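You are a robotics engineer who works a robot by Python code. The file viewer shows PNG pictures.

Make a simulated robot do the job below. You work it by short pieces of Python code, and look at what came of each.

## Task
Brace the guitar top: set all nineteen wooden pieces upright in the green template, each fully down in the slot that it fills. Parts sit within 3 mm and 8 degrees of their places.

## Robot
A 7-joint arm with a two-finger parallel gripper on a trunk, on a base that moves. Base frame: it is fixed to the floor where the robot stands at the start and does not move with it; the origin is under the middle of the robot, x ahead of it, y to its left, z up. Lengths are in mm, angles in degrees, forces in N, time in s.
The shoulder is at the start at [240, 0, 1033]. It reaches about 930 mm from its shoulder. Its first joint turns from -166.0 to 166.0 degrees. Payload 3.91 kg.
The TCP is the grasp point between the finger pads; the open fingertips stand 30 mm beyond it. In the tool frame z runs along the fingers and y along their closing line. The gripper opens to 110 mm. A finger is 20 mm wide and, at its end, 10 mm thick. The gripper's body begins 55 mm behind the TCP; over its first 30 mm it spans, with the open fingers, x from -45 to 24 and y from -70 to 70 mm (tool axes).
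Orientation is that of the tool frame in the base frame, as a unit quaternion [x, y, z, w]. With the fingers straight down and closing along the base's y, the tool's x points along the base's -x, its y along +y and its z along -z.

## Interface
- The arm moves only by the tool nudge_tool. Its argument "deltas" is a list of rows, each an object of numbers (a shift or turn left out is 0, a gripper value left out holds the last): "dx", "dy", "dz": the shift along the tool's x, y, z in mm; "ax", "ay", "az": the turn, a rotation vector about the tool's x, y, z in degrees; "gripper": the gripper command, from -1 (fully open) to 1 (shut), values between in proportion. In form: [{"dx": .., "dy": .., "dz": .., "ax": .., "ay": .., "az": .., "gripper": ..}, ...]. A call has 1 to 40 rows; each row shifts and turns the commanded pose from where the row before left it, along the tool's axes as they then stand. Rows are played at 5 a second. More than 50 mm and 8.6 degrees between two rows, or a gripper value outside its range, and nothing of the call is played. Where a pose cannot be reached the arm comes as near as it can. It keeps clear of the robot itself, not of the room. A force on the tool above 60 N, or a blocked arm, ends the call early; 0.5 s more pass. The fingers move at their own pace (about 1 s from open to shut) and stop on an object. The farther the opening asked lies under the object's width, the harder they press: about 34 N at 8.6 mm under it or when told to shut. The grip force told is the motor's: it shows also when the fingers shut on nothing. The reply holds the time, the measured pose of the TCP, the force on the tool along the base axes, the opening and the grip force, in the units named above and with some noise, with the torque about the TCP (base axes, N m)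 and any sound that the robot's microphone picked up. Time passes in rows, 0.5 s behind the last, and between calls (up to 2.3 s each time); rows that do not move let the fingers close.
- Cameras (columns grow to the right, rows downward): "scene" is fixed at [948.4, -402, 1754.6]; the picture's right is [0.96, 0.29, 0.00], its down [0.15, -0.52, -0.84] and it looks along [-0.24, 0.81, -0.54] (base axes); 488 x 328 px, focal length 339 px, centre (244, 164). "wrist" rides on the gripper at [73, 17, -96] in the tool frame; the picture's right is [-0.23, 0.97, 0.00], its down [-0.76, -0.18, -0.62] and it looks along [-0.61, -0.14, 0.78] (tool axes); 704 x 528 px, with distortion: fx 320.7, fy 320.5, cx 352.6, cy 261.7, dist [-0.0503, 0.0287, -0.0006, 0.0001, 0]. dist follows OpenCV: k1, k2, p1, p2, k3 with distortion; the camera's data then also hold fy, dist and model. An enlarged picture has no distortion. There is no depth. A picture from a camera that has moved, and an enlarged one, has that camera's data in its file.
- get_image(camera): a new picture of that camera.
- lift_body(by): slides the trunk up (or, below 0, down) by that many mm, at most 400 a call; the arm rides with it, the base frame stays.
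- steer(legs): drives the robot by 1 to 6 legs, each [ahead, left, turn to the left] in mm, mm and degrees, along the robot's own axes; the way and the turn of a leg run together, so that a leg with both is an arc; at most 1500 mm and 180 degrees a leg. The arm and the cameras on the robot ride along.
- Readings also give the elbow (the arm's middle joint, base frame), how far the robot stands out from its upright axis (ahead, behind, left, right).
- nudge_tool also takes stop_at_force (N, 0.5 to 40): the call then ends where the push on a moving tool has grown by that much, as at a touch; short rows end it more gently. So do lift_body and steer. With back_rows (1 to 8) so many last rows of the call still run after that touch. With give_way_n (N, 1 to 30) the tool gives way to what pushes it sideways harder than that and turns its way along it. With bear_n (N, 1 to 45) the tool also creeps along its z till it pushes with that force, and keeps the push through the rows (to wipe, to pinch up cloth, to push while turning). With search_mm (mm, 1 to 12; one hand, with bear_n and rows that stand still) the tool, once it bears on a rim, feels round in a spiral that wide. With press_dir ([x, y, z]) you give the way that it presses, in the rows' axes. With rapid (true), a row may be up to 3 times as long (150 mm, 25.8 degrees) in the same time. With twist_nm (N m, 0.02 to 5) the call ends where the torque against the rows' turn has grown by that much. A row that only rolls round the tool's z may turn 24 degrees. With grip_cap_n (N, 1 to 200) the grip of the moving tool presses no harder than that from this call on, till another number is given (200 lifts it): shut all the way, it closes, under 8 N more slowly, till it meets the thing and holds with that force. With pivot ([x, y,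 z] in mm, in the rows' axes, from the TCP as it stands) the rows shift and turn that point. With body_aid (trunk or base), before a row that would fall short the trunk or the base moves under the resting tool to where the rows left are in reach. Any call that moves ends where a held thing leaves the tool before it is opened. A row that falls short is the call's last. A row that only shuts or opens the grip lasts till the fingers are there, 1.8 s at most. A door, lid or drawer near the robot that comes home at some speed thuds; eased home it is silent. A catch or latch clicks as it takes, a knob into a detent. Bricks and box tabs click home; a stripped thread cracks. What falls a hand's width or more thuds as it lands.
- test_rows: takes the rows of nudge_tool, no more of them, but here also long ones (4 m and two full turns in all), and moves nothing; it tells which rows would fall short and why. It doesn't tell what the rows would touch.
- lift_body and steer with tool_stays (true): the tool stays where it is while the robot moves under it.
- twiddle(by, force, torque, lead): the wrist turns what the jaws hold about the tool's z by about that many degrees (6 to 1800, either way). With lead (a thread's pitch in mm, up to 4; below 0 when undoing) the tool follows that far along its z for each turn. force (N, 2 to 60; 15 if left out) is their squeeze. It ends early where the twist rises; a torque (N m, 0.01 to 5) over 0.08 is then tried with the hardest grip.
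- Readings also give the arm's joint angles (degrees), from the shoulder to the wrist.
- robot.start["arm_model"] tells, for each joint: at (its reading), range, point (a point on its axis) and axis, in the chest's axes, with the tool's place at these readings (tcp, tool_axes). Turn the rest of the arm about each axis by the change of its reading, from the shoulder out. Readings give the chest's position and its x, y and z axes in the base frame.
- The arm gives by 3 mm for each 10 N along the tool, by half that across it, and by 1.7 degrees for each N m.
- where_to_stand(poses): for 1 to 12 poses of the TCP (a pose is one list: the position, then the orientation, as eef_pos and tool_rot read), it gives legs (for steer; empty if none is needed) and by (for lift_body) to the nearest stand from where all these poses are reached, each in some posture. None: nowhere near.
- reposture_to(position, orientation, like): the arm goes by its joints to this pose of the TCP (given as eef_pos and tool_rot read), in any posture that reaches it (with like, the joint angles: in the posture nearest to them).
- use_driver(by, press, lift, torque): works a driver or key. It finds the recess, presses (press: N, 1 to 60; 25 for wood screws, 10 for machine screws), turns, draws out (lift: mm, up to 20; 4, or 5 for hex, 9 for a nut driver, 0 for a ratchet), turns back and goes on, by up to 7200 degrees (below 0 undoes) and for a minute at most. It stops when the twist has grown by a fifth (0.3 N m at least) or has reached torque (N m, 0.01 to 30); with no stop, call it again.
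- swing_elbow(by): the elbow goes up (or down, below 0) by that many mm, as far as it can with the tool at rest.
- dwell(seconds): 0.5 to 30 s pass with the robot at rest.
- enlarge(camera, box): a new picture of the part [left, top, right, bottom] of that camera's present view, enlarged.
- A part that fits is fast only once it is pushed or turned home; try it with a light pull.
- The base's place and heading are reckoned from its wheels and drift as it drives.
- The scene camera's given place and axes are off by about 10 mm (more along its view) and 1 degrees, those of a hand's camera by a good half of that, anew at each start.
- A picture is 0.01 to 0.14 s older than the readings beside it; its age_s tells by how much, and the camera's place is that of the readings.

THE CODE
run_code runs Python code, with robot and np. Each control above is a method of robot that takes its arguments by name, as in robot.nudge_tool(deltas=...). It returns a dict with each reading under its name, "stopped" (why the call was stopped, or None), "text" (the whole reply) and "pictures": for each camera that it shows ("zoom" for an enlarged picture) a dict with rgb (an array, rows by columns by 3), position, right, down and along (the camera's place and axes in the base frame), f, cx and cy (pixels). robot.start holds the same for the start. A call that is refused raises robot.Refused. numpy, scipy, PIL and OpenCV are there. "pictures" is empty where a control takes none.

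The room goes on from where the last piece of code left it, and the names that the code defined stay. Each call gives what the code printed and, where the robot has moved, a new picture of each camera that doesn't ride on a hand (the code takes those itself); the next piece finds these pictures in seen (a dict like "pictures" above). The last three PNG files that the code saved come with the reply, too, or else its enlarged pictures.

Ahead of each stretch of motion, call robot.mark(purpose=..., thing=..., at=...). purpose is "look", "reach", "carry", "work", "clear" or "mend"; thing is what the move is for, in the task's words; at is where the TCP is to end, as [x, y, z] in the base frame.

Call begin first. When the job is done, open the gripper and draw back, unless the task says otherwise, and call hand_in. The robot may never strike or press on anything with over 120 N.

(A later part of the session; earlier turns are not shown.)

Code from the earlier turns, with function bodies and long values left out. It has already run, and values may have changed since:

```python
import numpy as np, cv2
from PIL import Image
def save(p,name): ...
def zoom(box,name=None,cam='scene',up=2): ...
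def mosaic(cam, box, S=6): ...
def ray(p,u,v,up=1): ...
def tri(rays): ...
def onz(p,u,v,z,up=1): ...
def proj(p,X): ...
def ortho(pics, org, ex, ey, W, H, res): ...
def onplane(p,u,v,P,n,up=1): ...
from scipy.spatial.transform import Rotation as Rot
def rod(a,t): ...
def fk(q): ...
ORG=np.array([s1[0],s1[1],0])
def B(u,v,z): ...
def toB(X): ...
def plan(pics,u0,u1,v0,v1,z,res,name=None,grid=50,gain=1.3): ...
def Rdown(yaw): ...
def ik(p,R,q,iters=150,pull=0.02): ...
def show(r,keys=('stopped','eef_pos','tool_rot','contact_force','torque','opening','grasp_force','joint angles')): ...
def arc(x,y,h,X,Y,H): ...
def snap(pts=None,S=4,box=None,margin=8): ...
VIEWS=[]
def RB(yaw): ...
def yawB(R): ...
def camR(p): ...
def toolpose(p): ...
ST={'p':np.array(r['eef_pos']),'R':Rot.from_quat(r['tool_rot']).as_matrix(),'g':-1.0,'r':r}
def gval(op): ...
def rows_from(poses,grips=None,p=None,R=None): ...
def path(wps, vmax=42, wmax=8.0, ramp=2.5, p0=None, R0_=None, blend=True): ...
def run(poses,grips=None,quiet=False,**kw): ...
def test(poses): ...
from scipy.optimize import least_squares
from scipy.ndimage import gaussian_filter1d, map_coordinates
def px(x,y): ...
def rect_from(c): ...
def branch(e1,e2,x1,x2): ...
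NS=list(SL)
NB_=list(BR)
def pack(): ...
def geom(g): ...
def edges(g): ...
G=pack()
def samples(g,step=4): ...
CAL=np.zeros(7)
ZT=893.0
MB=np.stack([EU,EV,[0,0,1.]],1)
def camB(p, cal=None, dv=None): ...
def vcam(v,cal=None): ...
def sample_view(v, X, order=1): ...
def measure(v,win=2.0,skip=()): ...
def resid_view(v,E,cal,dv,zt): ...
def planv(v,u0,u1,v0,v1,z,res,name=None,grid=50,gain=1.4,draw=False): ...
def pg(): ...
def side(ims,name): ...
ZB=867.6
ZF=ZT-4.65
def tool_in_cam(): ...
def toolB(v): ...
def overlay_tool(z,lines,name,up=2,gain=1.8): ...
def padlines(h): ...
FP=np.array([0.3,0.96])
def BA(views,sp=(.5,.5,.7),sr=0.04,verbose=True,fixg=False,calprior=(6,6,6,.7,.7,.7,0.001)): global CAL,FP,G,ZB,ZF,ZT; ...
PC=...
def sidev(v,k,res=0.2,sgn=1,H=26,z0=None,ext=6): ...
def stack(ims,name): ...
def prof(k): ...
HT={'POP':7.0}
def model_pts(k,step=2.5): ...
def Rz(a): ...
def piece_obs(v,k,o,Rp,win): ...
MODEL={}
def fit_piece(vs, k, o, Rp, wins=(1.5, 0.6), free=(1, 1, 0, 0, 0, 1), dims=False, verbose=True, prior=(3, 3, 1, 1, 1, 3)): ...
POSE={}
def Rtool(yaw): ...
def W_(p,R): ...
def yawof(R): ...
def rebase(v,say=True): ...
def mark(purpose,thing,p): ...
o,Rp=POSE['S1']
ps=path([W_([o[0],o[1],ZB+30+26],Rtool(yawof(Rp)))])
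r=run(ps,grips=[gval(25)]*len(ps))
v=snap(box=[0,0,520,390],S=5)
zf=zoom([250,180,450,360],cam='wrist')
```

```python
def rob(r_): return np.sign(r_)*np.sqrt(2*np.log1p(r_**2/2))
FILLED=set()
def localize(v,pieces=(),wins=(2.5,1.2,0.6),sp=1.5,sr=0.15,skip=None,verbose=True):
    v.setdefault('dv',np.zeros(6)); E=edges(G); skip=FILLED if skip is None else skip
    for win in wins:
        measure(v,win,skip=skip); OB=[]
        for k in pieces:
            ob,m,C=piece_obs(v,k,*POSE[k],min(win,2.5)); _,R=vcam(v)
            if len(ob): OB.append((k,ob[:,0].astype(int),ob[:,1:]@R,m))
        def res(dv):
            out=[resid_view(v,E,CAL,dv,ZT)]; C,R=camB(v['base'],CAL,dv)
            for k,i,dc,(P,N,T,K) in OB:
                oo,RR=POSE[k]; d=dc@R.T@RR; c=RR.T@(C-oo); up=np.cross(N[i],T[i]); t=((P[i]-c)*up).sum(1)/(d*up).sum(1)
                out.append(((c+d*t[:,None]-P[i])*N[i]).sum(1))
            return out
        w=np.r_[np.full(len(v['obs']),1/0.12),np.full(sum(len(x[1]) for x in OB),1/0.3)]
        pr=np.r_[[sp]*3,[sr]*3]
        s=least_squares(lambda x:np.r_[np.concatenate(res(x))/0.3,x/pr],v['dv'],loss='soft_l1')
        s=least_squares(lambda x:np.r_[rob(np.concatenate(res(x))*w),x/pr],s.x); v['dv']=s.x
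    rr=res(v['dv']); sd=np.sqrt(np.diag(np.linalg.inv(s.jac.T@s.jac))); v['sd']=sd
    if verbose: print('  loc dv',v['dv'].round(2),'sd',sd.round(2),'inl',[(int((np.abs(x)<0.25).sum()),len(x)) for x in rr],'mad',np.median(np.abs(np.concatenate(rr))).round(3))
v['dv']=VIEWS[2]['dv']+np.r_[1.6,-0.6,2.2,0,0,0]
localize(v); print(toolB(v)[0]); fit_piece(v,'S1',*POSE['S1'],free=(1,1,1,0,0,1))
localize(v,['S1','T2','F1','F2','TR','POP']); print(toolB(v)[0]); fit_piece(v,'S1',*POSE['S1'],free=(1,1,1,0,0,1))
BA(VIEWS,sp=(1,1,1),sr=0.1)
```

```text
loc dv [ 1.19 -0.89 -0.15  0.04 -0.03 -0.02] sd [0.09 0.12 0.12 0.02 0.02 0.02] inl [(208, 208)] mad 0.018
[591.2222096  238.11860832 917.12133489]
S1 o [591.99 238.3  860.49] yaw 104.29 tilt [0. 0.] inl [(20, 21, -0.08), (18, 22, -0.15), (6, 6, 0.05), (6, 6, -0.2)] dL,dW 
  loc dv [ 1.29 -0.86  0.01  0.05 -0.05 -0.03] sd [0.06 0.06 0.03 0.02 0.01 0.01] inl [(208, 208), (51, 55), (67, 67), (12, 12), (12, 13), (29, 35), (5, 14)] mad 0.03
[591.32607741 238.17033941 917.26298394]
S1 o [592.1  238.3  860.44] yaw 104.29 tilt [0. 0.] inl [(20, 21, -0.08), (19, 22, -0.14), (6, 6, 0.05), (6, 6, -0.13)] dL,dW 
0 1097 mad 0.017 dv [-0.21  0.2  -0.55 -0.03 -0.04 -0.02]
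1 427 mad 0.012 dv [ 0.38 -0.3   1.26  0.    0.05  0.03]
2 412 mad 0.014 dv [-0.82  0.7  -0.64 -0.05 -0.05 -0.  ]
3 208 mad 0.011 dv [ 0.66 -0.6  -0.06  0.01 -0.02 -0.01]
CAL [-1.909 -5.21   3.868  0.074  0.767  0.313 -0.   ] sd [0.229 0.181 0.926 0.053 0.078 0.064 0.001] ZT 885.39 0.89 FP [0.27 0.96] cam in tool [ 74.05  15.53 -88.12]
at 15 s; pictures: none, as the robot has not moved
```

```python
for k in PC:
    o,Rp=POSE[k]; POSE[k]=fit_piece(VIEWS[1:4] if k in('S1','T1','T2','F1','F2','POP','TR','X2','S2','F3') else VIEWS[1:3],k,o,Rp,free=(1,1,1,0,0,1),verbose=False)
print({k:round(POSE[k][0][2],2) for k in POSE})
ZB=float(np.median([POSE[k][0][2] for k in POSE])); print(ZB,ZT,ZF)
rebase(v)
o,Rp=POSE['S1']; GH=6.6
ps=path([W_([o[0],o[1],ZB+30+GH],Rtool(yawof(Rp)))],vmax=14,ramp=1.5)
r=run(ps)
r=run([(ST['p'],ST['R'])],grips=[1.0],grip_cap_n=16)
v=snap(box=[0,60,450,380],S=5); v['r']=r; v['dv']=VIEWS[3]['dv'].copy(); VIEWS.append(v); save(v['base'],'a.png')
localize(v,['T2','TR','POP']); 
o2,R2=fit_piece(v,'S1',o,Rp,free=(1,1,0,0,0,1)); pt,Rt=toolB(v); print(pt, Rt.T@(o2-pt), np.degrees(Rot.from_matrix(Rt.T@R2@np.diag([1,-1,-1])).as_rotvec()))
_=zoom([290,150,430,270],'b.png',cam='wrist')
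```

```text
{'S1': np.float64(861.11), 'S2': np.float64(860.5), 'POP': np.float64(860.2), 'F4': np.float64(860.22), 'F5': np.float64(859.97), 'F3': np.float64(860.42), 'F6': np.float64(860.37), 'T1': np.float64(860.36), 'TR': np.float64(860.3), 'T2': np.float64(860.08), 'F1': np.float64(860.12), 'F2': np.float64(860.17), 'X1': np.float64(860.54), 'X2': np.float64(860.24)}
860.2732411833118 885.3944346613852 880.7444346613852
  tool [590.69 238.37 917.24] yaw 104.39 vs cmd [-1.41  0.22  0.98] [-0.31  0.08  0.08] dv [ 0.66 -0.6  -0.06  0.01 -0.02 -0.01]
n=3 t=15.9 stop=None B=[592.  235.9 896.7] yaw=104.4 err=[ 0.5 -2.8 -0.2] rerr=[0.21 0.15 0.13] F=[0.2, 0.5, 0.2] op=24.6 gf=0.0 q=[22.3, 101.9, -92.4, 87.8, -78.0, 88.0, 5.4] elb=[ 679. -114. 1103.] chestz=1033.5
n=1 t=17.2 stop=None B=[591.8 235.9 896.5] yaw=104.4 err=[ 0.3 -2.7 -0.4] rerr=[0.21 0.15 0.13] F=[-0.2, -0.8, -0.3] op=10.3 gf=16.2 q=[22.3, 101.9, -92.4, 87.8, -78.1, 88.0, 5.4] elb=[ 679. -114. 1103.] chestz=1033.5
  loc dv [-1.74 -0.29  0.96  0.08 -0.07  0.05] sd [0.1  0.12 0.08 0.03 0.02 0.03] inl [(108, 108), (19, 19), (30, 33)] mad 0.028
S1 o [591.1  238.92 861.11] yaw 105.01 tilt [0. 0.] inl [(14, 15, -0.07), (3, 8, -0.27), (6, 6, -0.04), (0, 3, -0.26)] dL,dW 
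[591.27751639 238.03480386 897.18707013] [ 0.76542004  0.02423731 36.08203426] [ 0.03784223 -0.20863873 -0.59627585]
at 17 s; pictures: scene, a.png, b.png
```

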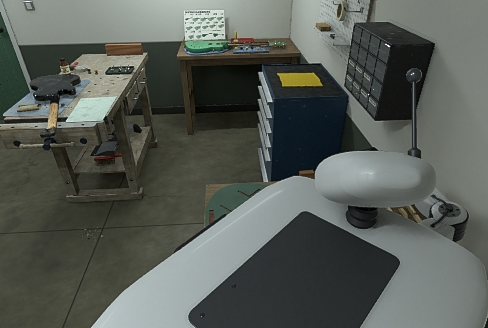

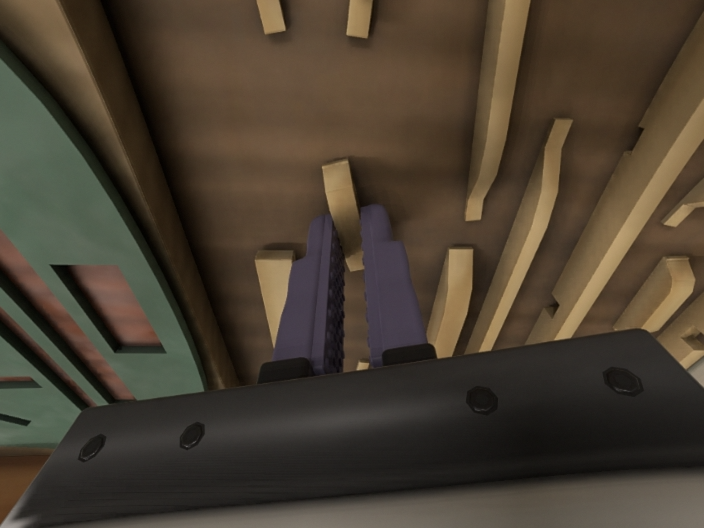

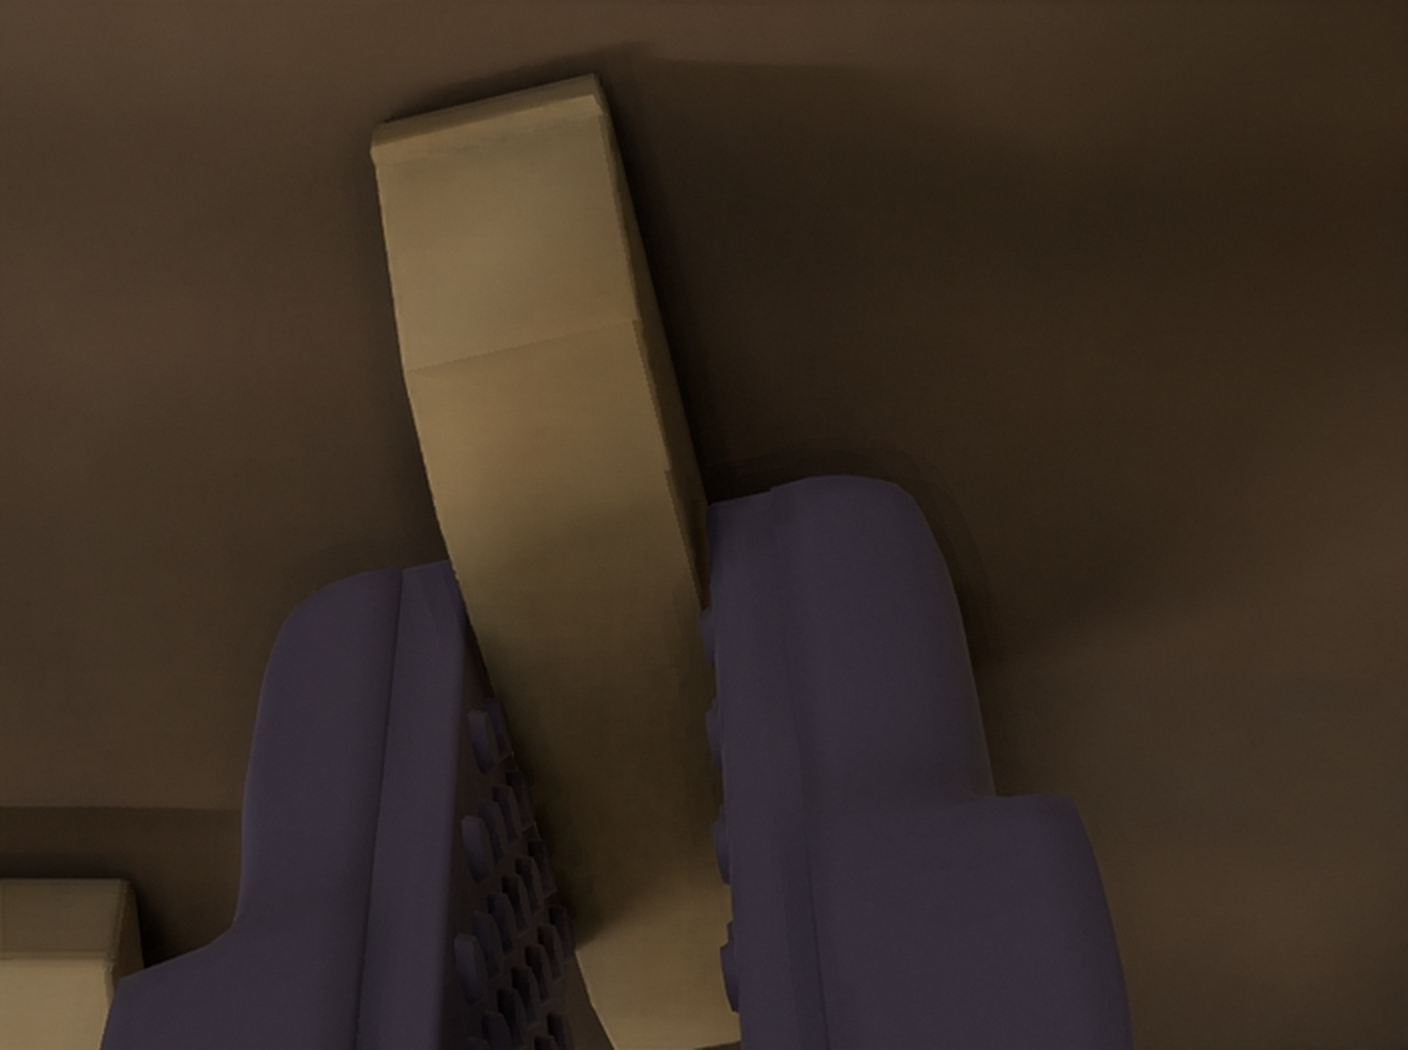

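```python
def model_pts(k,step=1.5):
    L,W=PC[k][3:5]; h=prof(k); P=[];N=[];T=[];K=[]
    for s in np.linspace(-L/2+1.2,L/2-1.2,int((L-2.4)/step)+1):
        sl=(h(s+0.3)-h(s-0.3))/0.6
        for sg in(1,-1): P.append((s,sg*W/2,h(s)));N.append((0,sg,0));T.append((1,0,sl));K.append(0 if sg>0 else 1)
    for sg in(1,-1):
        for t in np.linspace(-W/2+1.0,W/2-1.0,10): P.append((sg*L/2,t,h(L/2)));N.append((sg,0,0));T.append((0,1,0));K.append(2 if sg>0 else 3)
    return np.array(P,float),np.array(N,float),np.array(T,float),np.array(K)
def piece_obs(v,k,o,Rp,win):
    P,N,T,K=MODEL[k] if k in MODEL else model_pts(k); C,R=vcam(v); c=Rp.T@(C-o)
    lat=((c-P)*N).sum(1); vis=lat>0; fw=lat/(c[2]-P[:,2])*P[:,2]
    Pb=P[vis].copy();Pb[:,2]=0; Tb=T[vis].copy();Tb[:,2]=0
    usetop=(~vis)|(fw>win+0.7)
    typ=np.r_[np.where(vis,1,0)[usetop],np.full(vis.sum(),2)]
    P,N,T,K=np.r_[P[usetop],Pb],np.r_[N[usetop],N[vis]],np.r_[T[usetop],Tb],np.r_[K[usetop],K[vis]]
    Pw=o+P@Rp.T;Nw=N@Rp.T;Tw=T@Rp.T
    ds=0.04; s=np.arange(-win-0.4,win+0.4,ds); tt=np.linspace(-0.5,0.5,5)
    X=Pw[:,None,None]+Nw[:,None,None]*s[None,:,None,None]+Tw[:,None,None]*tt[None,None,:,None]
    col=sample_view(v,X).mean(2); out=[]
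    for i in range(len(P)):
        c=col[i]
        if np.isnan(c).any(): continue
        dist=np.linalg.norm(Pw[i]-C); sig=max(1.2,dist/1500/ds*0.7)
        ga=np.linalg.norm(gaussian_filter1d(c,sig,axis=0,order=1),axis=1)
        thr=max(0.4*ga.max(),8/(2.5*sig)); m=int(3*sig)+1
        pk=[j for j in range(m,len(s)-m) if ga[j]>=thr and ga[j]>=ga[j-1] and ga[j]>ga[j+1]]
        wood=lambda a: a[0]>a[1]*1.03 and a[1]>a[2]*1.15 and a[1]>a[0]*WOODG
        pk=[j for j in pk if wood(c[j-m]) and not c[j+m][2]>c[j+m][1]*1.05 and c[j-m][0]>c[j+m][0]]
        if not pk: continue
        j=max(pk,key=lambda j:ga[j]) if typ[i]==0 else pk[0] if typ[i]==1 else pk[-1]
        off=s[j]+ds*0.5*(ga[j-1]-ga[j+1])/(ga[j-1]-2*ga[j]+ga[j+1])
        d=Pw[i]+Nw[i]*off-C; out.append((i,*(d/np.linalg.norm(d))))
    return np.array(out).reshape(-1,4),(P,N,T,K),C
WOODG=0.68
def wire(k):
    if k in WIRE: return WIRE[k]
    L,W=PC[k][3:5]; h=prof(k); s=np.linspace(-L/2,L/2,200); out=[]
    for sg in(1,-1): out.append(np.c_[s,np.full(200,sg*W/2),h(s)])
    out.append(np.array([(-L/2,-W/2,0),(L/2,-W/2,0),(L/2,W/2,0),(-L/2,W/2,0),(-L/2,-W/2,0)]))
    for sg in(1,-1): out.append(np.array([(sg*L/2,-W/2,h(L/2)),(sg*L/2,W/2,h(L/2))]))
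    return out
WIRE={}
def draw(v,items,box,name,gain=1.6,slots=True):
    z=robot.enlarge(camera='wrist',box=[float(x) for x in box])['pictures']['zoom']; C,R=vcam(v); up=2
    im=cv2.resize(np.clip(z['rgb']*gain,0,255).astype(np.uint8),None,fx=up,fy=up,interpolation=cv2.INTER_CUBIC)
    def pl(X,col):
        X=np.concatenate([np.linspace(X[i],X[i+1],8) for i in range(len(X)-1)]) if len(X)<20 else X
        d=(X-C)@R; d=d[d[:,2]>20]
        if len(d)<2: return
        uv=(d[:,:2]/d[:,2:]*z['f']*(1+CAL[6])+[z['cx'],z['cy']]+0.5)*up-0.5
        cv2.polylines(im,[np.round(np.clip(uv,-2e4,2e4)*16).astype(np.int32)],False,col,1,cv2.LINE_AA,4)
    for k,o,Rp in items:
        for Lw in wire(k): pl(o+Lw@Rp.T,(0,255,255))
    if slots:
        for k,P in geom(G).items(): pl(np.c_[np.r_[P,P[:1]],np.full(5,ZT)],(255,255,0))
    Image.fromarray(im).save(name)
FLIP=np.diag([1.,-1,-1])
def inhand(v,o,Rp,say=True):
    pt,Rt=toolB(v); t=Rt.T@(o-pt); Rh=Rt.T@Rp
    if say: print('  in hand',t.round(2),np.degrees(Rot.from_matrix(Rh@FLIP).as_rotvec()).round(2))
    return t,Rh
o2[2]=ZB
o2,R2=fit_piece(v,'S1',o2,R2,wins=(1.2,0.5,0.4)); HAND=inhand(v,o2,R2)
draw(v,[('S1',o2,R2)],[290,150,430,280],'a.png')
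for k in PC:
    o,Rp=POSE[k]; o=o.copy(); o[2]=ZB
    if k!='S1': POSE[k]=fit_piece(VIEWS[1:3],k,o,Rp,wins=(1.0,0.5),dims=True)
```

```text
S1 o [591.01 238.7  860.27] yaw 104.75 tilt [0. 0.] inl [(21, 24, -0.01), (17, 23, 0.03), (10, 10, 0.03), (4, 5, 0.24)] dL,dW 
  in hand [ 0.58 -0.12 36.92] [ 0.04 -0.21 -0.34]
S2 o [759.   192.32 860.27] yaw 93.54 tilt [0. 0.] inl [(120, 120, 0.02), (40, 41, -0.01), (18, 20, 0.06), (10, 10, -0.01)] dL,dW [-0.01 -0.02]
POP o [555.55 136.1  860.27] yaw 90.29 tilt [0. 0.] inl [(336, 336, 0.0), (221, 222, -0.02), (25, 26, 0.0), (20, 20, -0.0)] dL,dW [-0.19 -0.09]
F4 o [595.12  86.05 860.27] yaw 81.05 tilt [0. 0.] inl [(214, 215, 0.0), (118, 120, 0.01), (29, 30, 0.02), (16, 20, -0.04)] dL,dW [0.09 0.04]
F5 o [576.76  21.96 860.27] yaw 13.66 tilt [0. 0.] inl [(78, 94, -0.01), (36, 43, 0.0), (11, 12, -0.05), (13, 13, 0.07)] dL,dW [-0.06 -0.16]
F3 o [745.81 267.63 860.27] yaw 78.63 tilt [0. 0.] inl [(62, 62, 0.04), (37, 37, -0.01), (10, 10, 0.0), (10, 10, -0.0)] dL,dW [0.07 0.02]
F6 o [756.77  65.82 860.27] yaw 116.75 tilt [0. 0.] inl [(114, 114, 0.01), (53, 53, -0.0), (20, 20, -0.02), (10, 10, 0.01)] dL,dW [-0.03 -0.03]
T1 o [670.81 179.65 860.27] yaw 90.69 tilt [0. 0.] inl [(343, 346, -0.0), (227, 227, -0.02), (10, 10, 0.02), (12, 12, -0.03)] dL,dW [0.07 0.04]
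TR o [645.07 109.7  860.27] yaw 90.27 tilt [0. 0.] inl [(577, 581, -0.0), (274, 274, -0.01), (7, 7, 0.06), (9, 9, -0.08)] dL,dW [-0.01  0.06]
T2 o [637.17 304.49 860.27] yaw 98.01 tilt [0. 0.] inl [(161, 164, -0.01), (88, 88, 0.0), (10, 10, 0.0), (10, 10, -0.0)] dL,dW [-0.02  0.05]
F1 o [557.85 353.1  860.27] yaw 99.53 tilt [0. 0.] inl [(119, 119, 0.0), (66, 66, 0.02), (10, 10, 0.03), (11, 11, -0.02)] dL,dW [-0.15  0.01]
F2 o [595.48 343.97 860.27] yaw 83.59 tilt [0. 0.] inl [(96, 96, 0.0), (54, 54, 0.01), (10, 10, 0.02), (20, 20, -0.02)] dL,dW [-0.06  0.05]
X1 o [794.81 215.76 860.27] yaw 90.29 tilt [0. 0.] inl [(395, 395, -0.01), (106, 106, 0.0), (0, 0, None), (10, 10, -0.01)] dL,dW [-0.12 -0.06]
X2 o [707.19 219.97 860.27] yaw 91.98 tilt [0. 0.] inl [(586, 587, -0.01), (299, 299, -0.0), (10, 10, 0.01), (5, 11, -0.28)] dL,dW [ 0.07 -0.  ]
at 17 s; pictures: a.png
```

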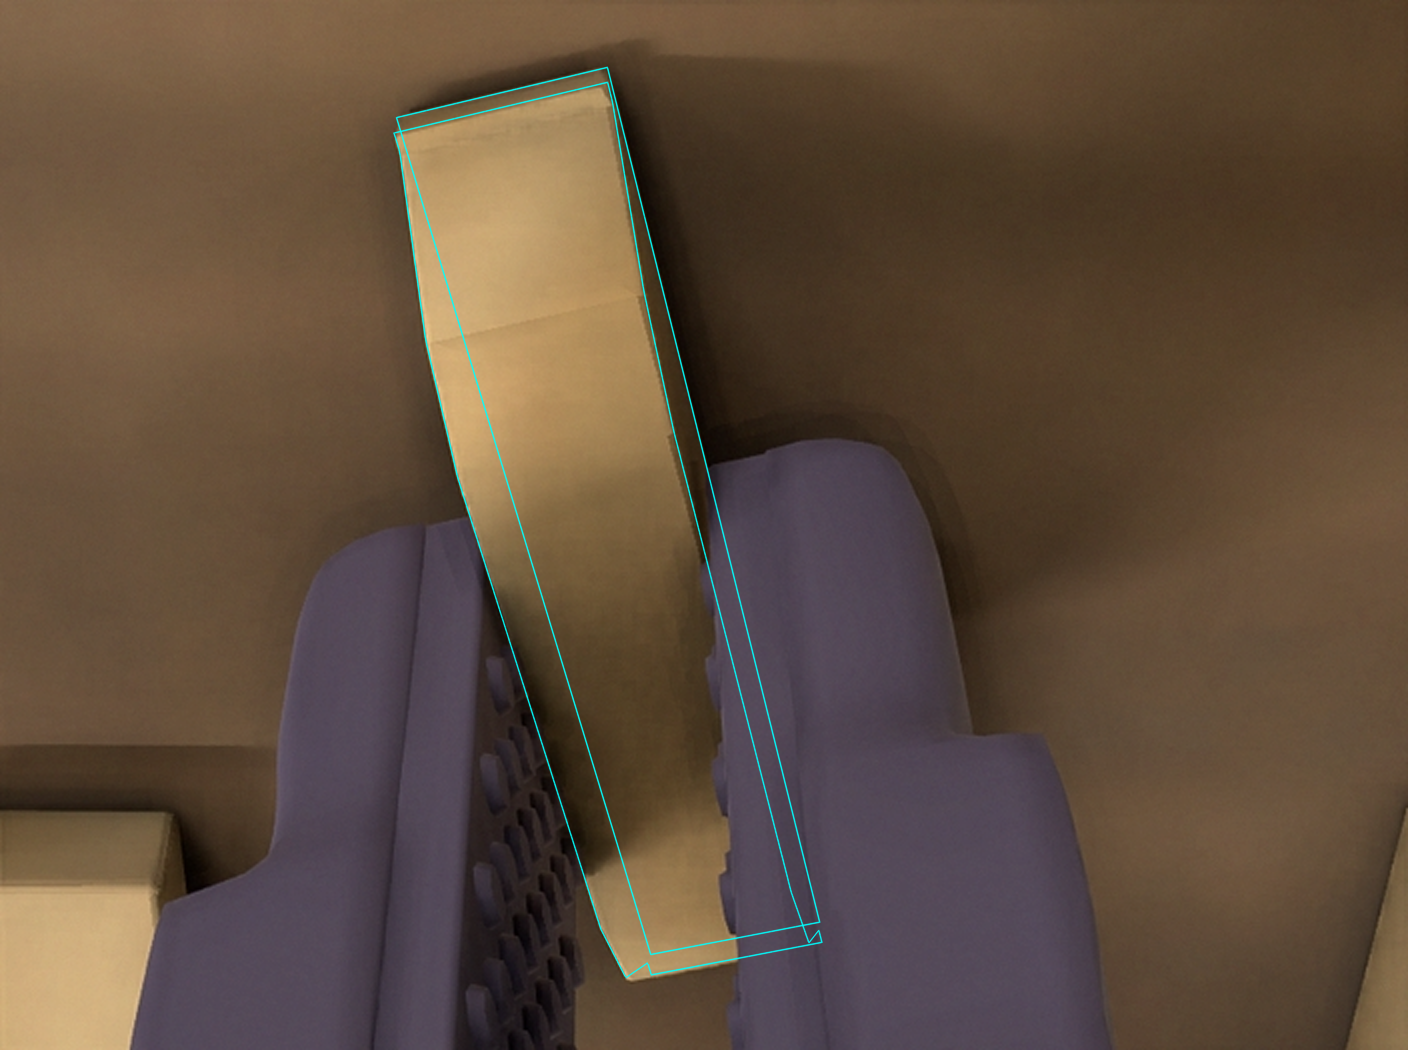

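```python
def slot_pose(s):
    if s in NS: i=NS.index(s); return G[5*i:5*i+2].copy(),G[5*i+2]
    i=len(NS)+NB_.index(s); c=G[5*i:5*i+2]; a=G[5*i+2]; e=np.array([np.cos(np.radians(a)),np.sin(np.radians(a))])
    X='X2' if s in('fSs','fNl','fNm') else 'X1'; j=NS.index(X); cx=G[5*j:5*j+2]; ax=np.radians(G[5*j+2]); n=np.array([-np.sin(ax),np.cos(ax)])
    t=((cx-c)@n)/(e@n)+G[5*j+4]/2
    SLEN[s]=round(float(t),2); return c+e*t/2,a
SLEN={}
for s in NB_: slot_pose(s)
print(SLEN)
def cmdB(): return MB.T@(ST['p']-ORG),MB.T@ST['R']
def look(pts=None,box=None,S=5,pieces=(),loc=True,wins=(2.0,1.0,0.6)):
    base=robot.get_image(camera='wrist')['pictures']['wrist']
    v=snap(box=[0,0,704,385] if box is None else box,S=S); v['r']=ST['r']
    pt,Rt=cmdB(); c,Rc=tool_in_cam(); C0,R0c=camB(v['base'])
    v['dv']=np.r_[pt+Rt@c-C0,0,0,0]
    # the readings' orientation with the commanded position as the first guess
    v['dv'][:3]=pt+(R0c@Rc.T)@c-C0
    if loc: localize(v,pieces,wins=wins)
    VIEWS.append(v); return v
def tool_for(o,Rp,hand=None):
    t,Rh=HAND if hand is None else hand; Rt=Rp@Rh.T; return np.asarray(o,float)-Rt@t,Rt
def near(a,ref,period=180): return a+period*np.round((ref-a)/period)
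def carry(k,s,yaw,thing,zc=918,hov=5.0,via=(),period=180,vmax=42):
    c,a=slot_pose(s) if isinstance(s,str) else s; a=near(a,yaw,period); TGT.update(k=k,s=s,c=c,a=a,thing=thing)
    p0,R0_=cmdB(); t,Rh=HAND
    ph,Rhv=tool_for([c[0],c[1],ZT+hov],Rz(a)); zt=zc+t[2]
    mark('carry',thing,tool_for([c[0],c[1],ZF],Rz(a))[0])
    y0=yawof(R0_); y1=yawof(Rhv); dy=(y1-y0+180)%360-180
    pts=[p0[:2]]+[np.array(q[:2],float) for q in via]+[ph[:2]]; cum=np.r_[0,np.cumsum([np.linalg.norm(pts[i+1]-pts[i]) for i in range(len(pts)-1)])]
    d0=(pts[1]-pts[0])/np.linalg.norm(pts[1]-pts[0]); d1=(pts[-1]-pts[-2])/np.linalg.norm(pts[-1]-pts[-2])
    wp=[(np.r_[p0[:2],p0[2]+min(22,(zt-p0[2])*0.5)],R0_),(np.r_[p0[:2]+d0*12,zt-4],Rtool(y0+dy*0.02))]
    for i,q in enumerate(via): wp.append((np.r_[q[:2],(q[2]+t[2]) if len(q)>2 else zt+4],Rtool(y0+dy*cum[i+1]/cum[-1])))
    if not via: wp.append((np.r_[(p0[:2]+ph[:2])/2,zt+6],Rtool(y0+dy*0.5)))
    wp+=[(np.r_[ph[:2]-d1*10,max(zt-4,ph[2]+8)],Rtool(y0+dy*0.99)),(ph,Rhv)]
    ps=path([W_(*w) for w in wp],vmax=vmax); tx=test(ps)
    if 'every row' not in tx: print(tx); return None
    return run(ps)
TGT={}
def check(name='a.png',box=(230,60,470,300),free=(1,1,0,0,0,1),wins=(1.0,0.5,0.4)):
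    global HAND
    v=look(); k=TGT['k']; pt,Rt=toolB(v); t,Rh=HAND
    o,Rp=fit_piece(v,k,pt+Rt@t,Rt@Rh,wins=wins,free=free); HAND=inhand(v,o,Rp); rebase(v)
    Rs=Rz(TGT['a']); e=Rs.T@(o-np.r_[TGT['c'],ZT]); print('  off along, across, up',e.round(2),'rot',np.degrees(Rot.from_matrix(Rs.T@Rp).as_rotvec()).round(2))
    draw(v,[(k,o,Rp)],box,name); return v
rebase(v)
r=carry('S1','shN',180,'sound-hole brace')
v=check(); save(v['base'],'b.png')
```

```text
{'toneL': 210.59, 'toneS': 130.82, 'fSm': 75.01, 'fSl': 92.98, 'fSs': 59.08, 'fNs': 59.08, 'fNl': 93.0, 'fNm': 73.16}
  tool [591.28 238.03 897.19] yaw 104.41 vs cmd [-0.29 -0.6   0.31] [0.21 0.02 0.12] dv [-1.74 -0.29  0.96  0.08 -0.07  0.05]
n=14 t=20.4 stop=None B=[388.4 257.9 925.5] yaw=-180.3 err=[ 2.5 -0.2 -1.8] rerr=[-0.12 -0.   -0.22] F=[0.4, -0.1, 0.4] op=10.2 gf=15.8 q=[4.0, 101.4, -86.6, 92.6, -78.2, 92.7, -45.8] elb=[ 613.  -23. 1108.] chestz=1033.5
  loc dv [-0.6  -0.07  0.56  0.07  0.08 -0.01] sd [0.05 0.05 0.04 0.01 0.02 0.01] inl [(314, 326)] mad 0.033
S1 o [386.87 258.01 889.88] yaw 179.93 tilt [0.12 0.15] inl [(18, 19, 0.01), (19, 23, 0.04), (10, 10, 0.02), (2, 5, 0.39)] dL,dW 
  in hand [ 0.59 -0.1  36.92] [ 0.04 -0.21 -0.22]
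  tool [387.68 258.18 926.79] yaw 179.71 vs cmd [ 1.8   0.13 -0.51] [-0.15  0.11 -0.2 ] dv [-0.6  -0.07  0.56  0.07  0.08 -0.01]
  off along, across, up [-1.71 -0.04  4.49] rot [ 0.15 -0.12 -0.32]
at 20 s; pictures: scene, a.png, b.png
```

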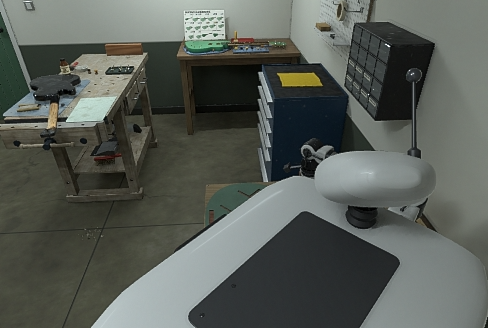

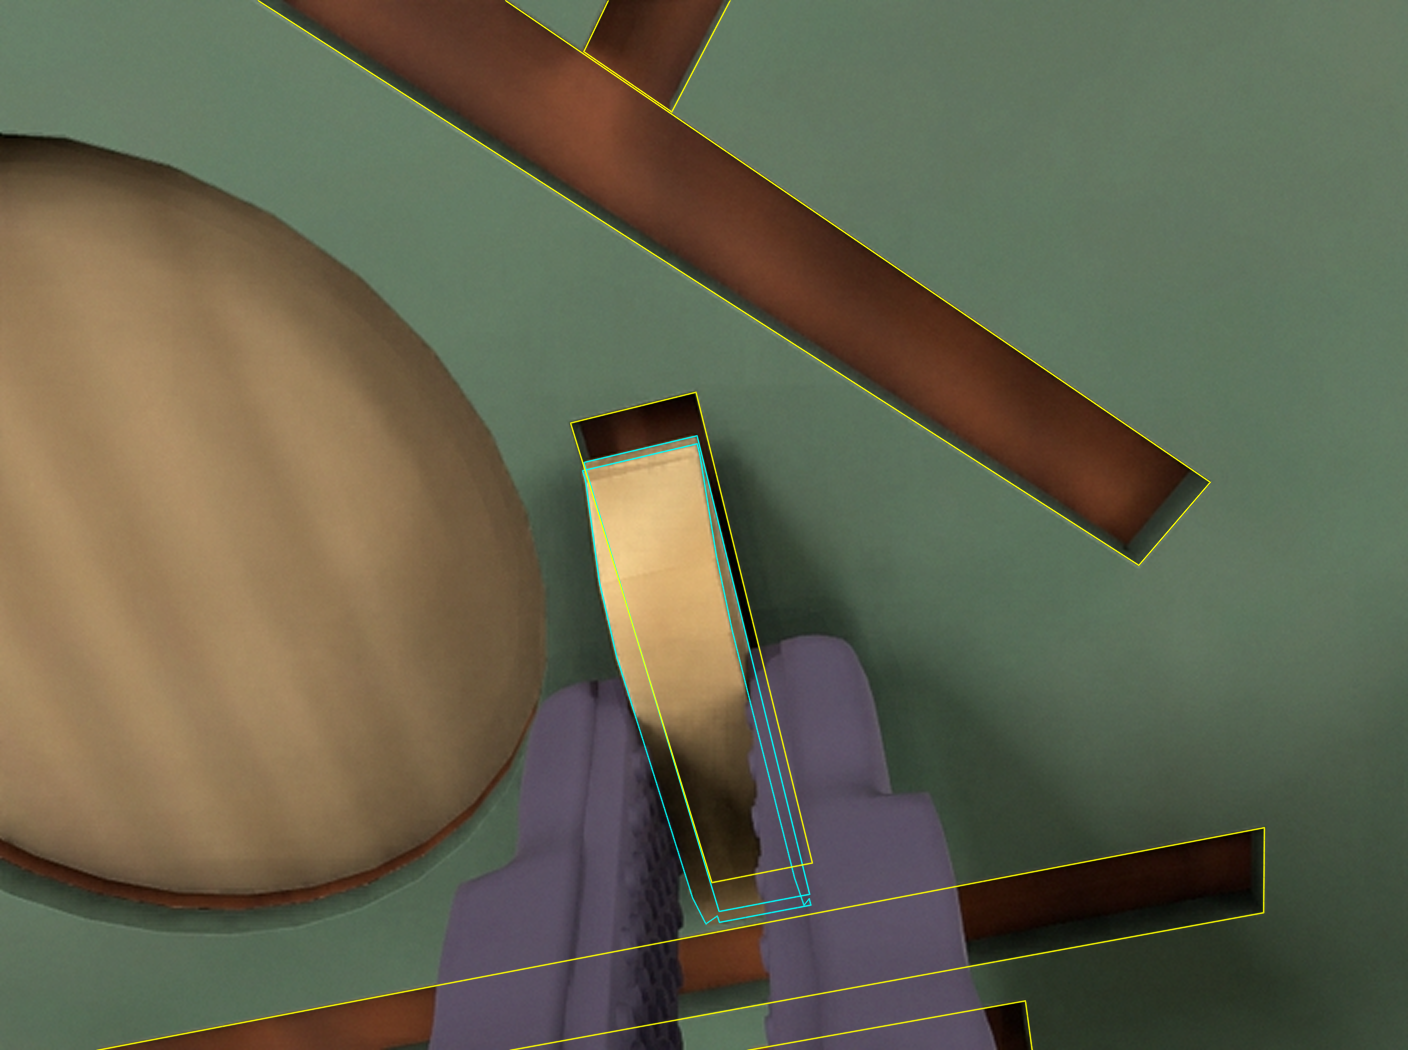

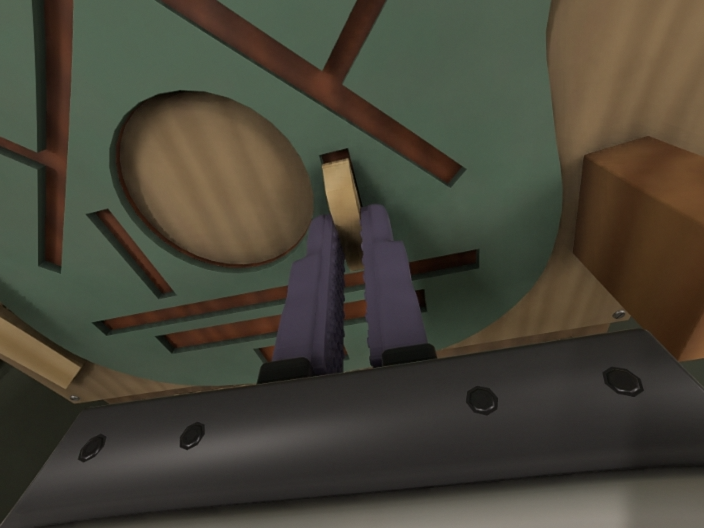

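```python
def goal(h): return tool_for([TGT['c'][0],TGT['c'][1],ZT+h],Rz(TGT['a']))
r=run([W_(*goal(2.5)),W_(*goal(1.2))])
v=check()
```

```text
n=2 t=21.0 stop=None B=[384.5 258.6 922.4] yaw=-179.8 err=[-1.4  0.6 -1.1] rerr=[-0.11 -0.    0.13] F=[0.0, -0.1, -0.7] op=10.2 gf=16.2 q=[3.8, 101.1, -86.8, 92.8, -78.5, 92.5, -46.0] elb=[ 612.  -23. 1103.] chestz=1033.5
  loc dv [ 0.05  0.09  0.65 -0.01 -0.   -0.  ] sd [0.05 0.04 0.04 0.01 0.02 0.01] inl [(316, 321)] mad 0.03
S1 o [384.15 258.   886.17] yaw -179.63 tilt [0.11 0.13] inl [(18, 19, 0.0), (18, 21, 0.03), (10, 10, 0.06), (0, 5, 0.31)] dL,dW 
  in hand [ 0.71 -0.1  36.92] [ 0.04 -0.21 -0.16]
  tool [385.06 258.17 923.08] yaw -179.79 vs cmd [-0.84  0.13 -0.42] [-0.13  0.11  0.17] dv [ 0.05  0.09  0.65 -0.01 -0.   -0.  ]
  off along, across, up [ 1.02 -0.05  0.78] rot [ 0.13 -0.11  0.12]
at 21 s; pictures: scene, a.png
```

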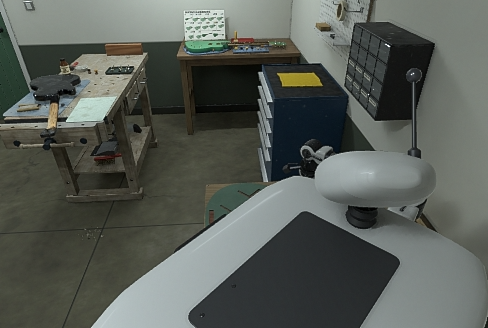

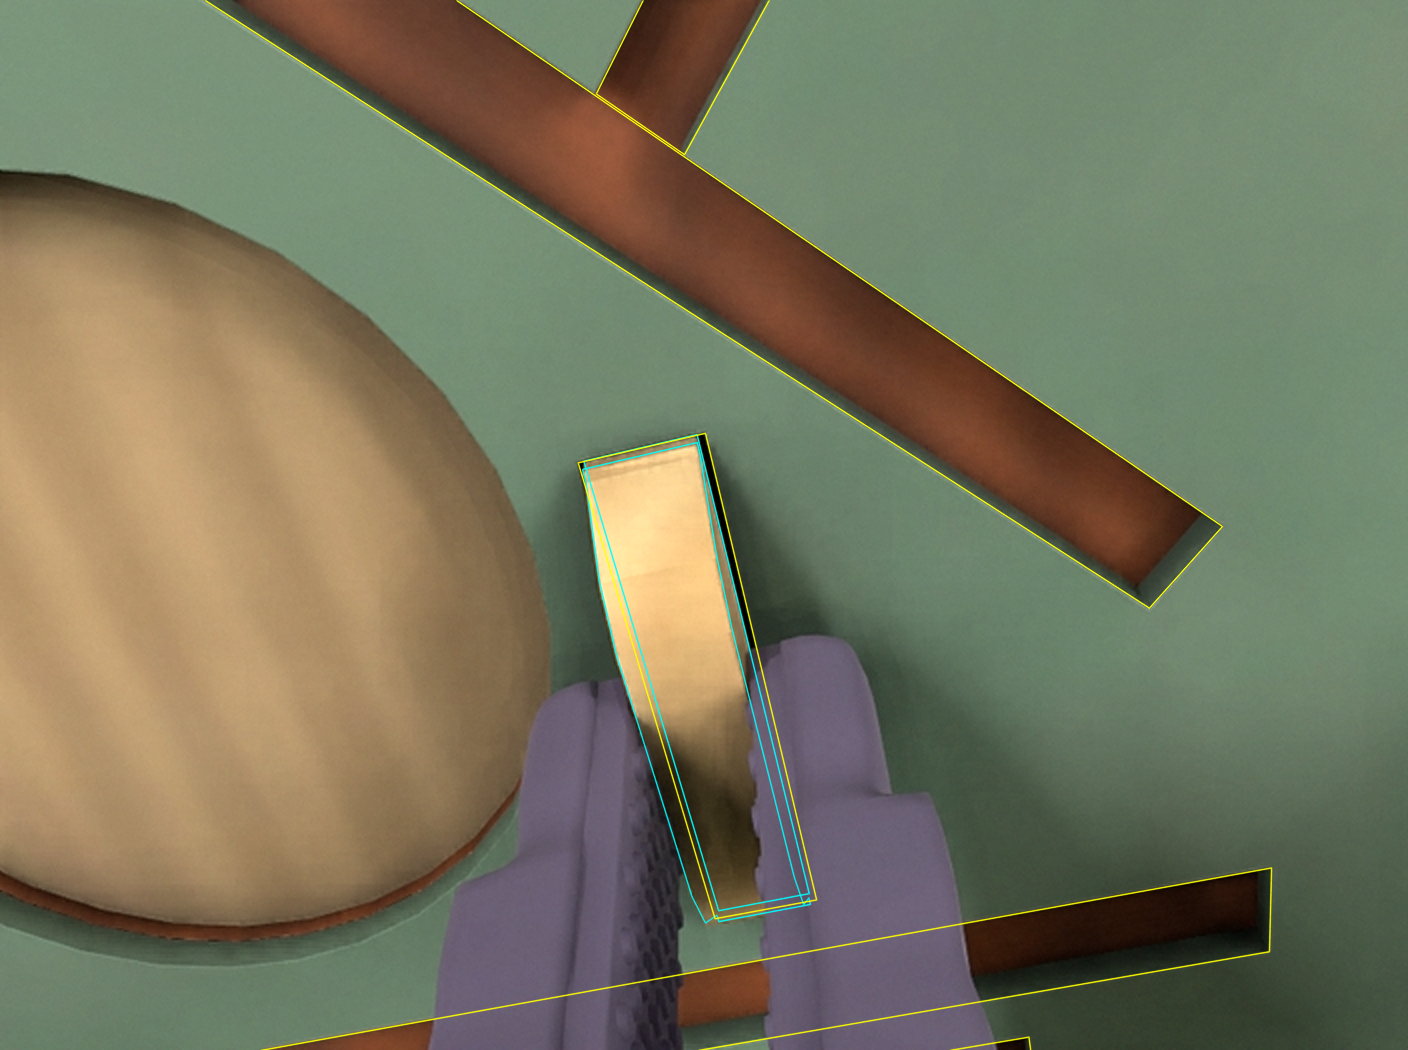

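```python
v=check(); print(v['base']['age_s'], VIEWS[-2]['base']['age_s'])
r=robot.dwell(seconds=0.5); print(r['t'])
v=check()
```

```text
loc dv [ 0.05  0.08  0.66 -0.01 -0.   -0.  ] sd [0.05 0.04 0.04 0.01 0.02 0.01] inl [(304, 316)] mad 0.031
S1 o [384.11 258.   886.18] yaw -179.64 tilt [0.11 0.13] inl [(19, 19, -0.0), (19, 23, 0.03), (10, 10, 0.04), (0, 5, 0.34)] dL,dW 
  in hand [ 0.74 -0.11 36.92] [ 0.04 -0.21 -0.15]
  tool [385.06 258.16 923.09] yaw -179.79 vs cmd [-0. -0.  0.] [ 0.  0. -0.] dv [ 0.05  0.08  0.66 -0.01 -0.   -0.  ]
  off along, across, up [ 1.05 -0.04  0.78] rot [ 0.13 -0.11  0.11]
0.029 0.029
21.5
  loc dv [ 0.02  0.05  0.73 -0.01 -0.   -0.  ] sd [0.05 0.04 0.04 0.01 0.02 0.01] inl [(313, 322)] mad 0.032
S1 o [384.13 258.01 886.22] yaw -179.66 tilt [0.13 0.12] inl [(18, 19, -0.0), (18, 21, 0.03), (10, 10, 0.02), (0, 5, 0.37)] dL,dW 
  in hand [ 0.77 -0.1  36.92] [ 0.04 -0.21 -0.15]
  tool [385.11 258.18 923.14] yaw -179.81 vs cmd [0.06 0.01 0.05] [ 0.    0.02 -0.01] dv [ 0.02  0.05  0.73 -0.01 -0.   -0.  ]
  off along, across, up [ 1.04 -0.06  0.83] rot [ 0.12 -0.13  0.09]
at 22 s; pictures: scene, a.png
```

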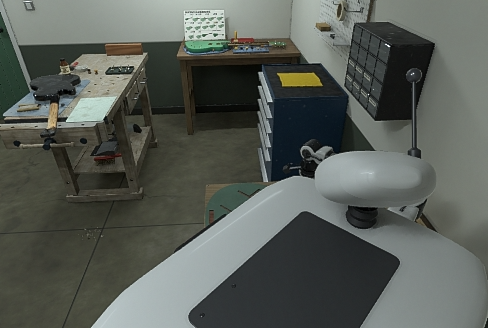

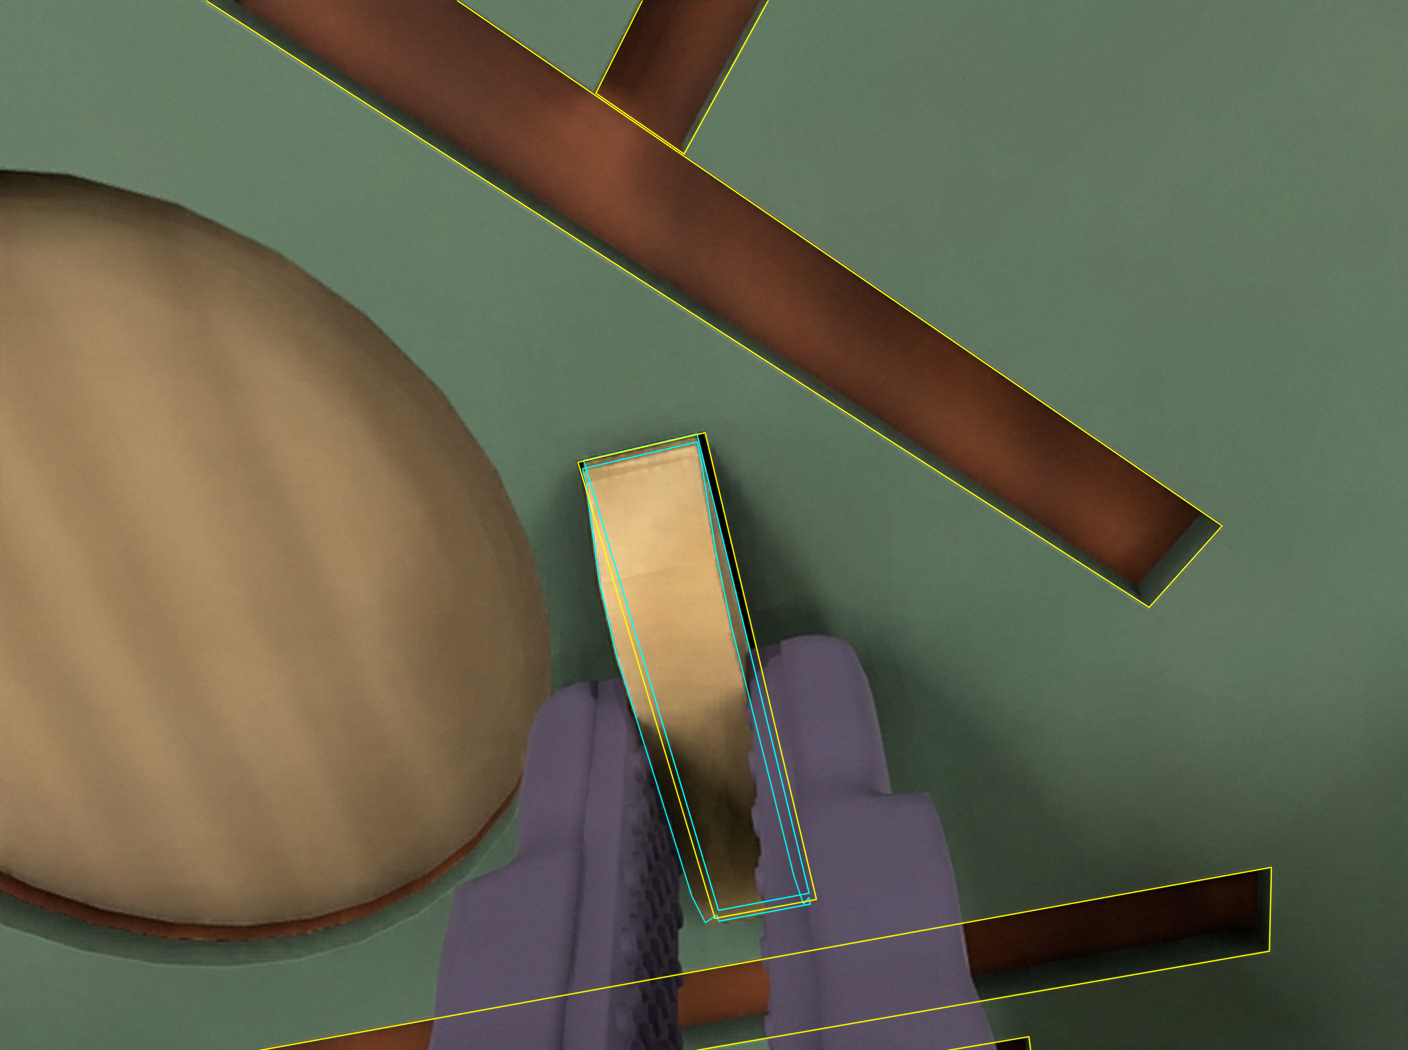

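```python
r=run([W_(*goal(h)) for h in (0.8,0.6,-1.0,-2.6,-4.0,-4.8,-5.4,-6.0)],stop_at_force=4)
print(r['text'][:300])
v=check()
```

```text
n=8 t=23.3 stop=None B=[386.9 256.7 916.8] yaw=-179.8 err=[ 0.8 -1.3  0.5] rerr=[-0.    0.02  0.06] F=[-0.1, -0.8, 2.6] op=10.2 gf=16.4 q=[4.0, 100.8, -87.2, 93.1, -78.9, 92.0, -45.9] elb=[ 615.  -24. 1098.] chestz=1033.6
t: 23.3
eef_pos: [877.8, 669.4, 916.8]
tool_rot: [-0.181, 0.983, 0.0, -0.002]
contact_force: [-0.1, -0.8, 2.6]
torque: [-0.02, -0.05, -0.03]
opening: 10.2
grasp_force: 16.4
joint angles: [4.0, 100.8, -87.2, 93.1, -78.9, 92.0, -45.9]
elbow: [1190.2, 487.2, 1098.1]
joints allow a turn about the tool's
  loc dv [-1.25  0.05 -0.52  0.03  0.15 -0.15] sd [0.05 0.04 0.04 0.01 0.02 0.01] inl [(321, 323)] mad 0.031
S1 o [386.31 257.49 881.07] yaw -179.40 tilt [0.1  0.03] inl [(18, 18, 0.01), (16, 22, 0.06), (10, 10, -0.01), (0, 0, None)] dL,dW 
  in hand [-0.33 -0.07 36.91] [ 0.04 -0.21 -0.42]
  tool [386.19 257.55 917.98] yaw -179.82 vs cmd [ 0.11 -0.49  1.67] [-0.03  0.1   0.08] dv [-1.25  0.05 -0.52  0.03  0.15 -0.15]
  off along, across, up [-1.14  0.48 -4.33] rot [ 0.03 -0.1   0.35]
at 23 s; pictures: scene, a.png
```

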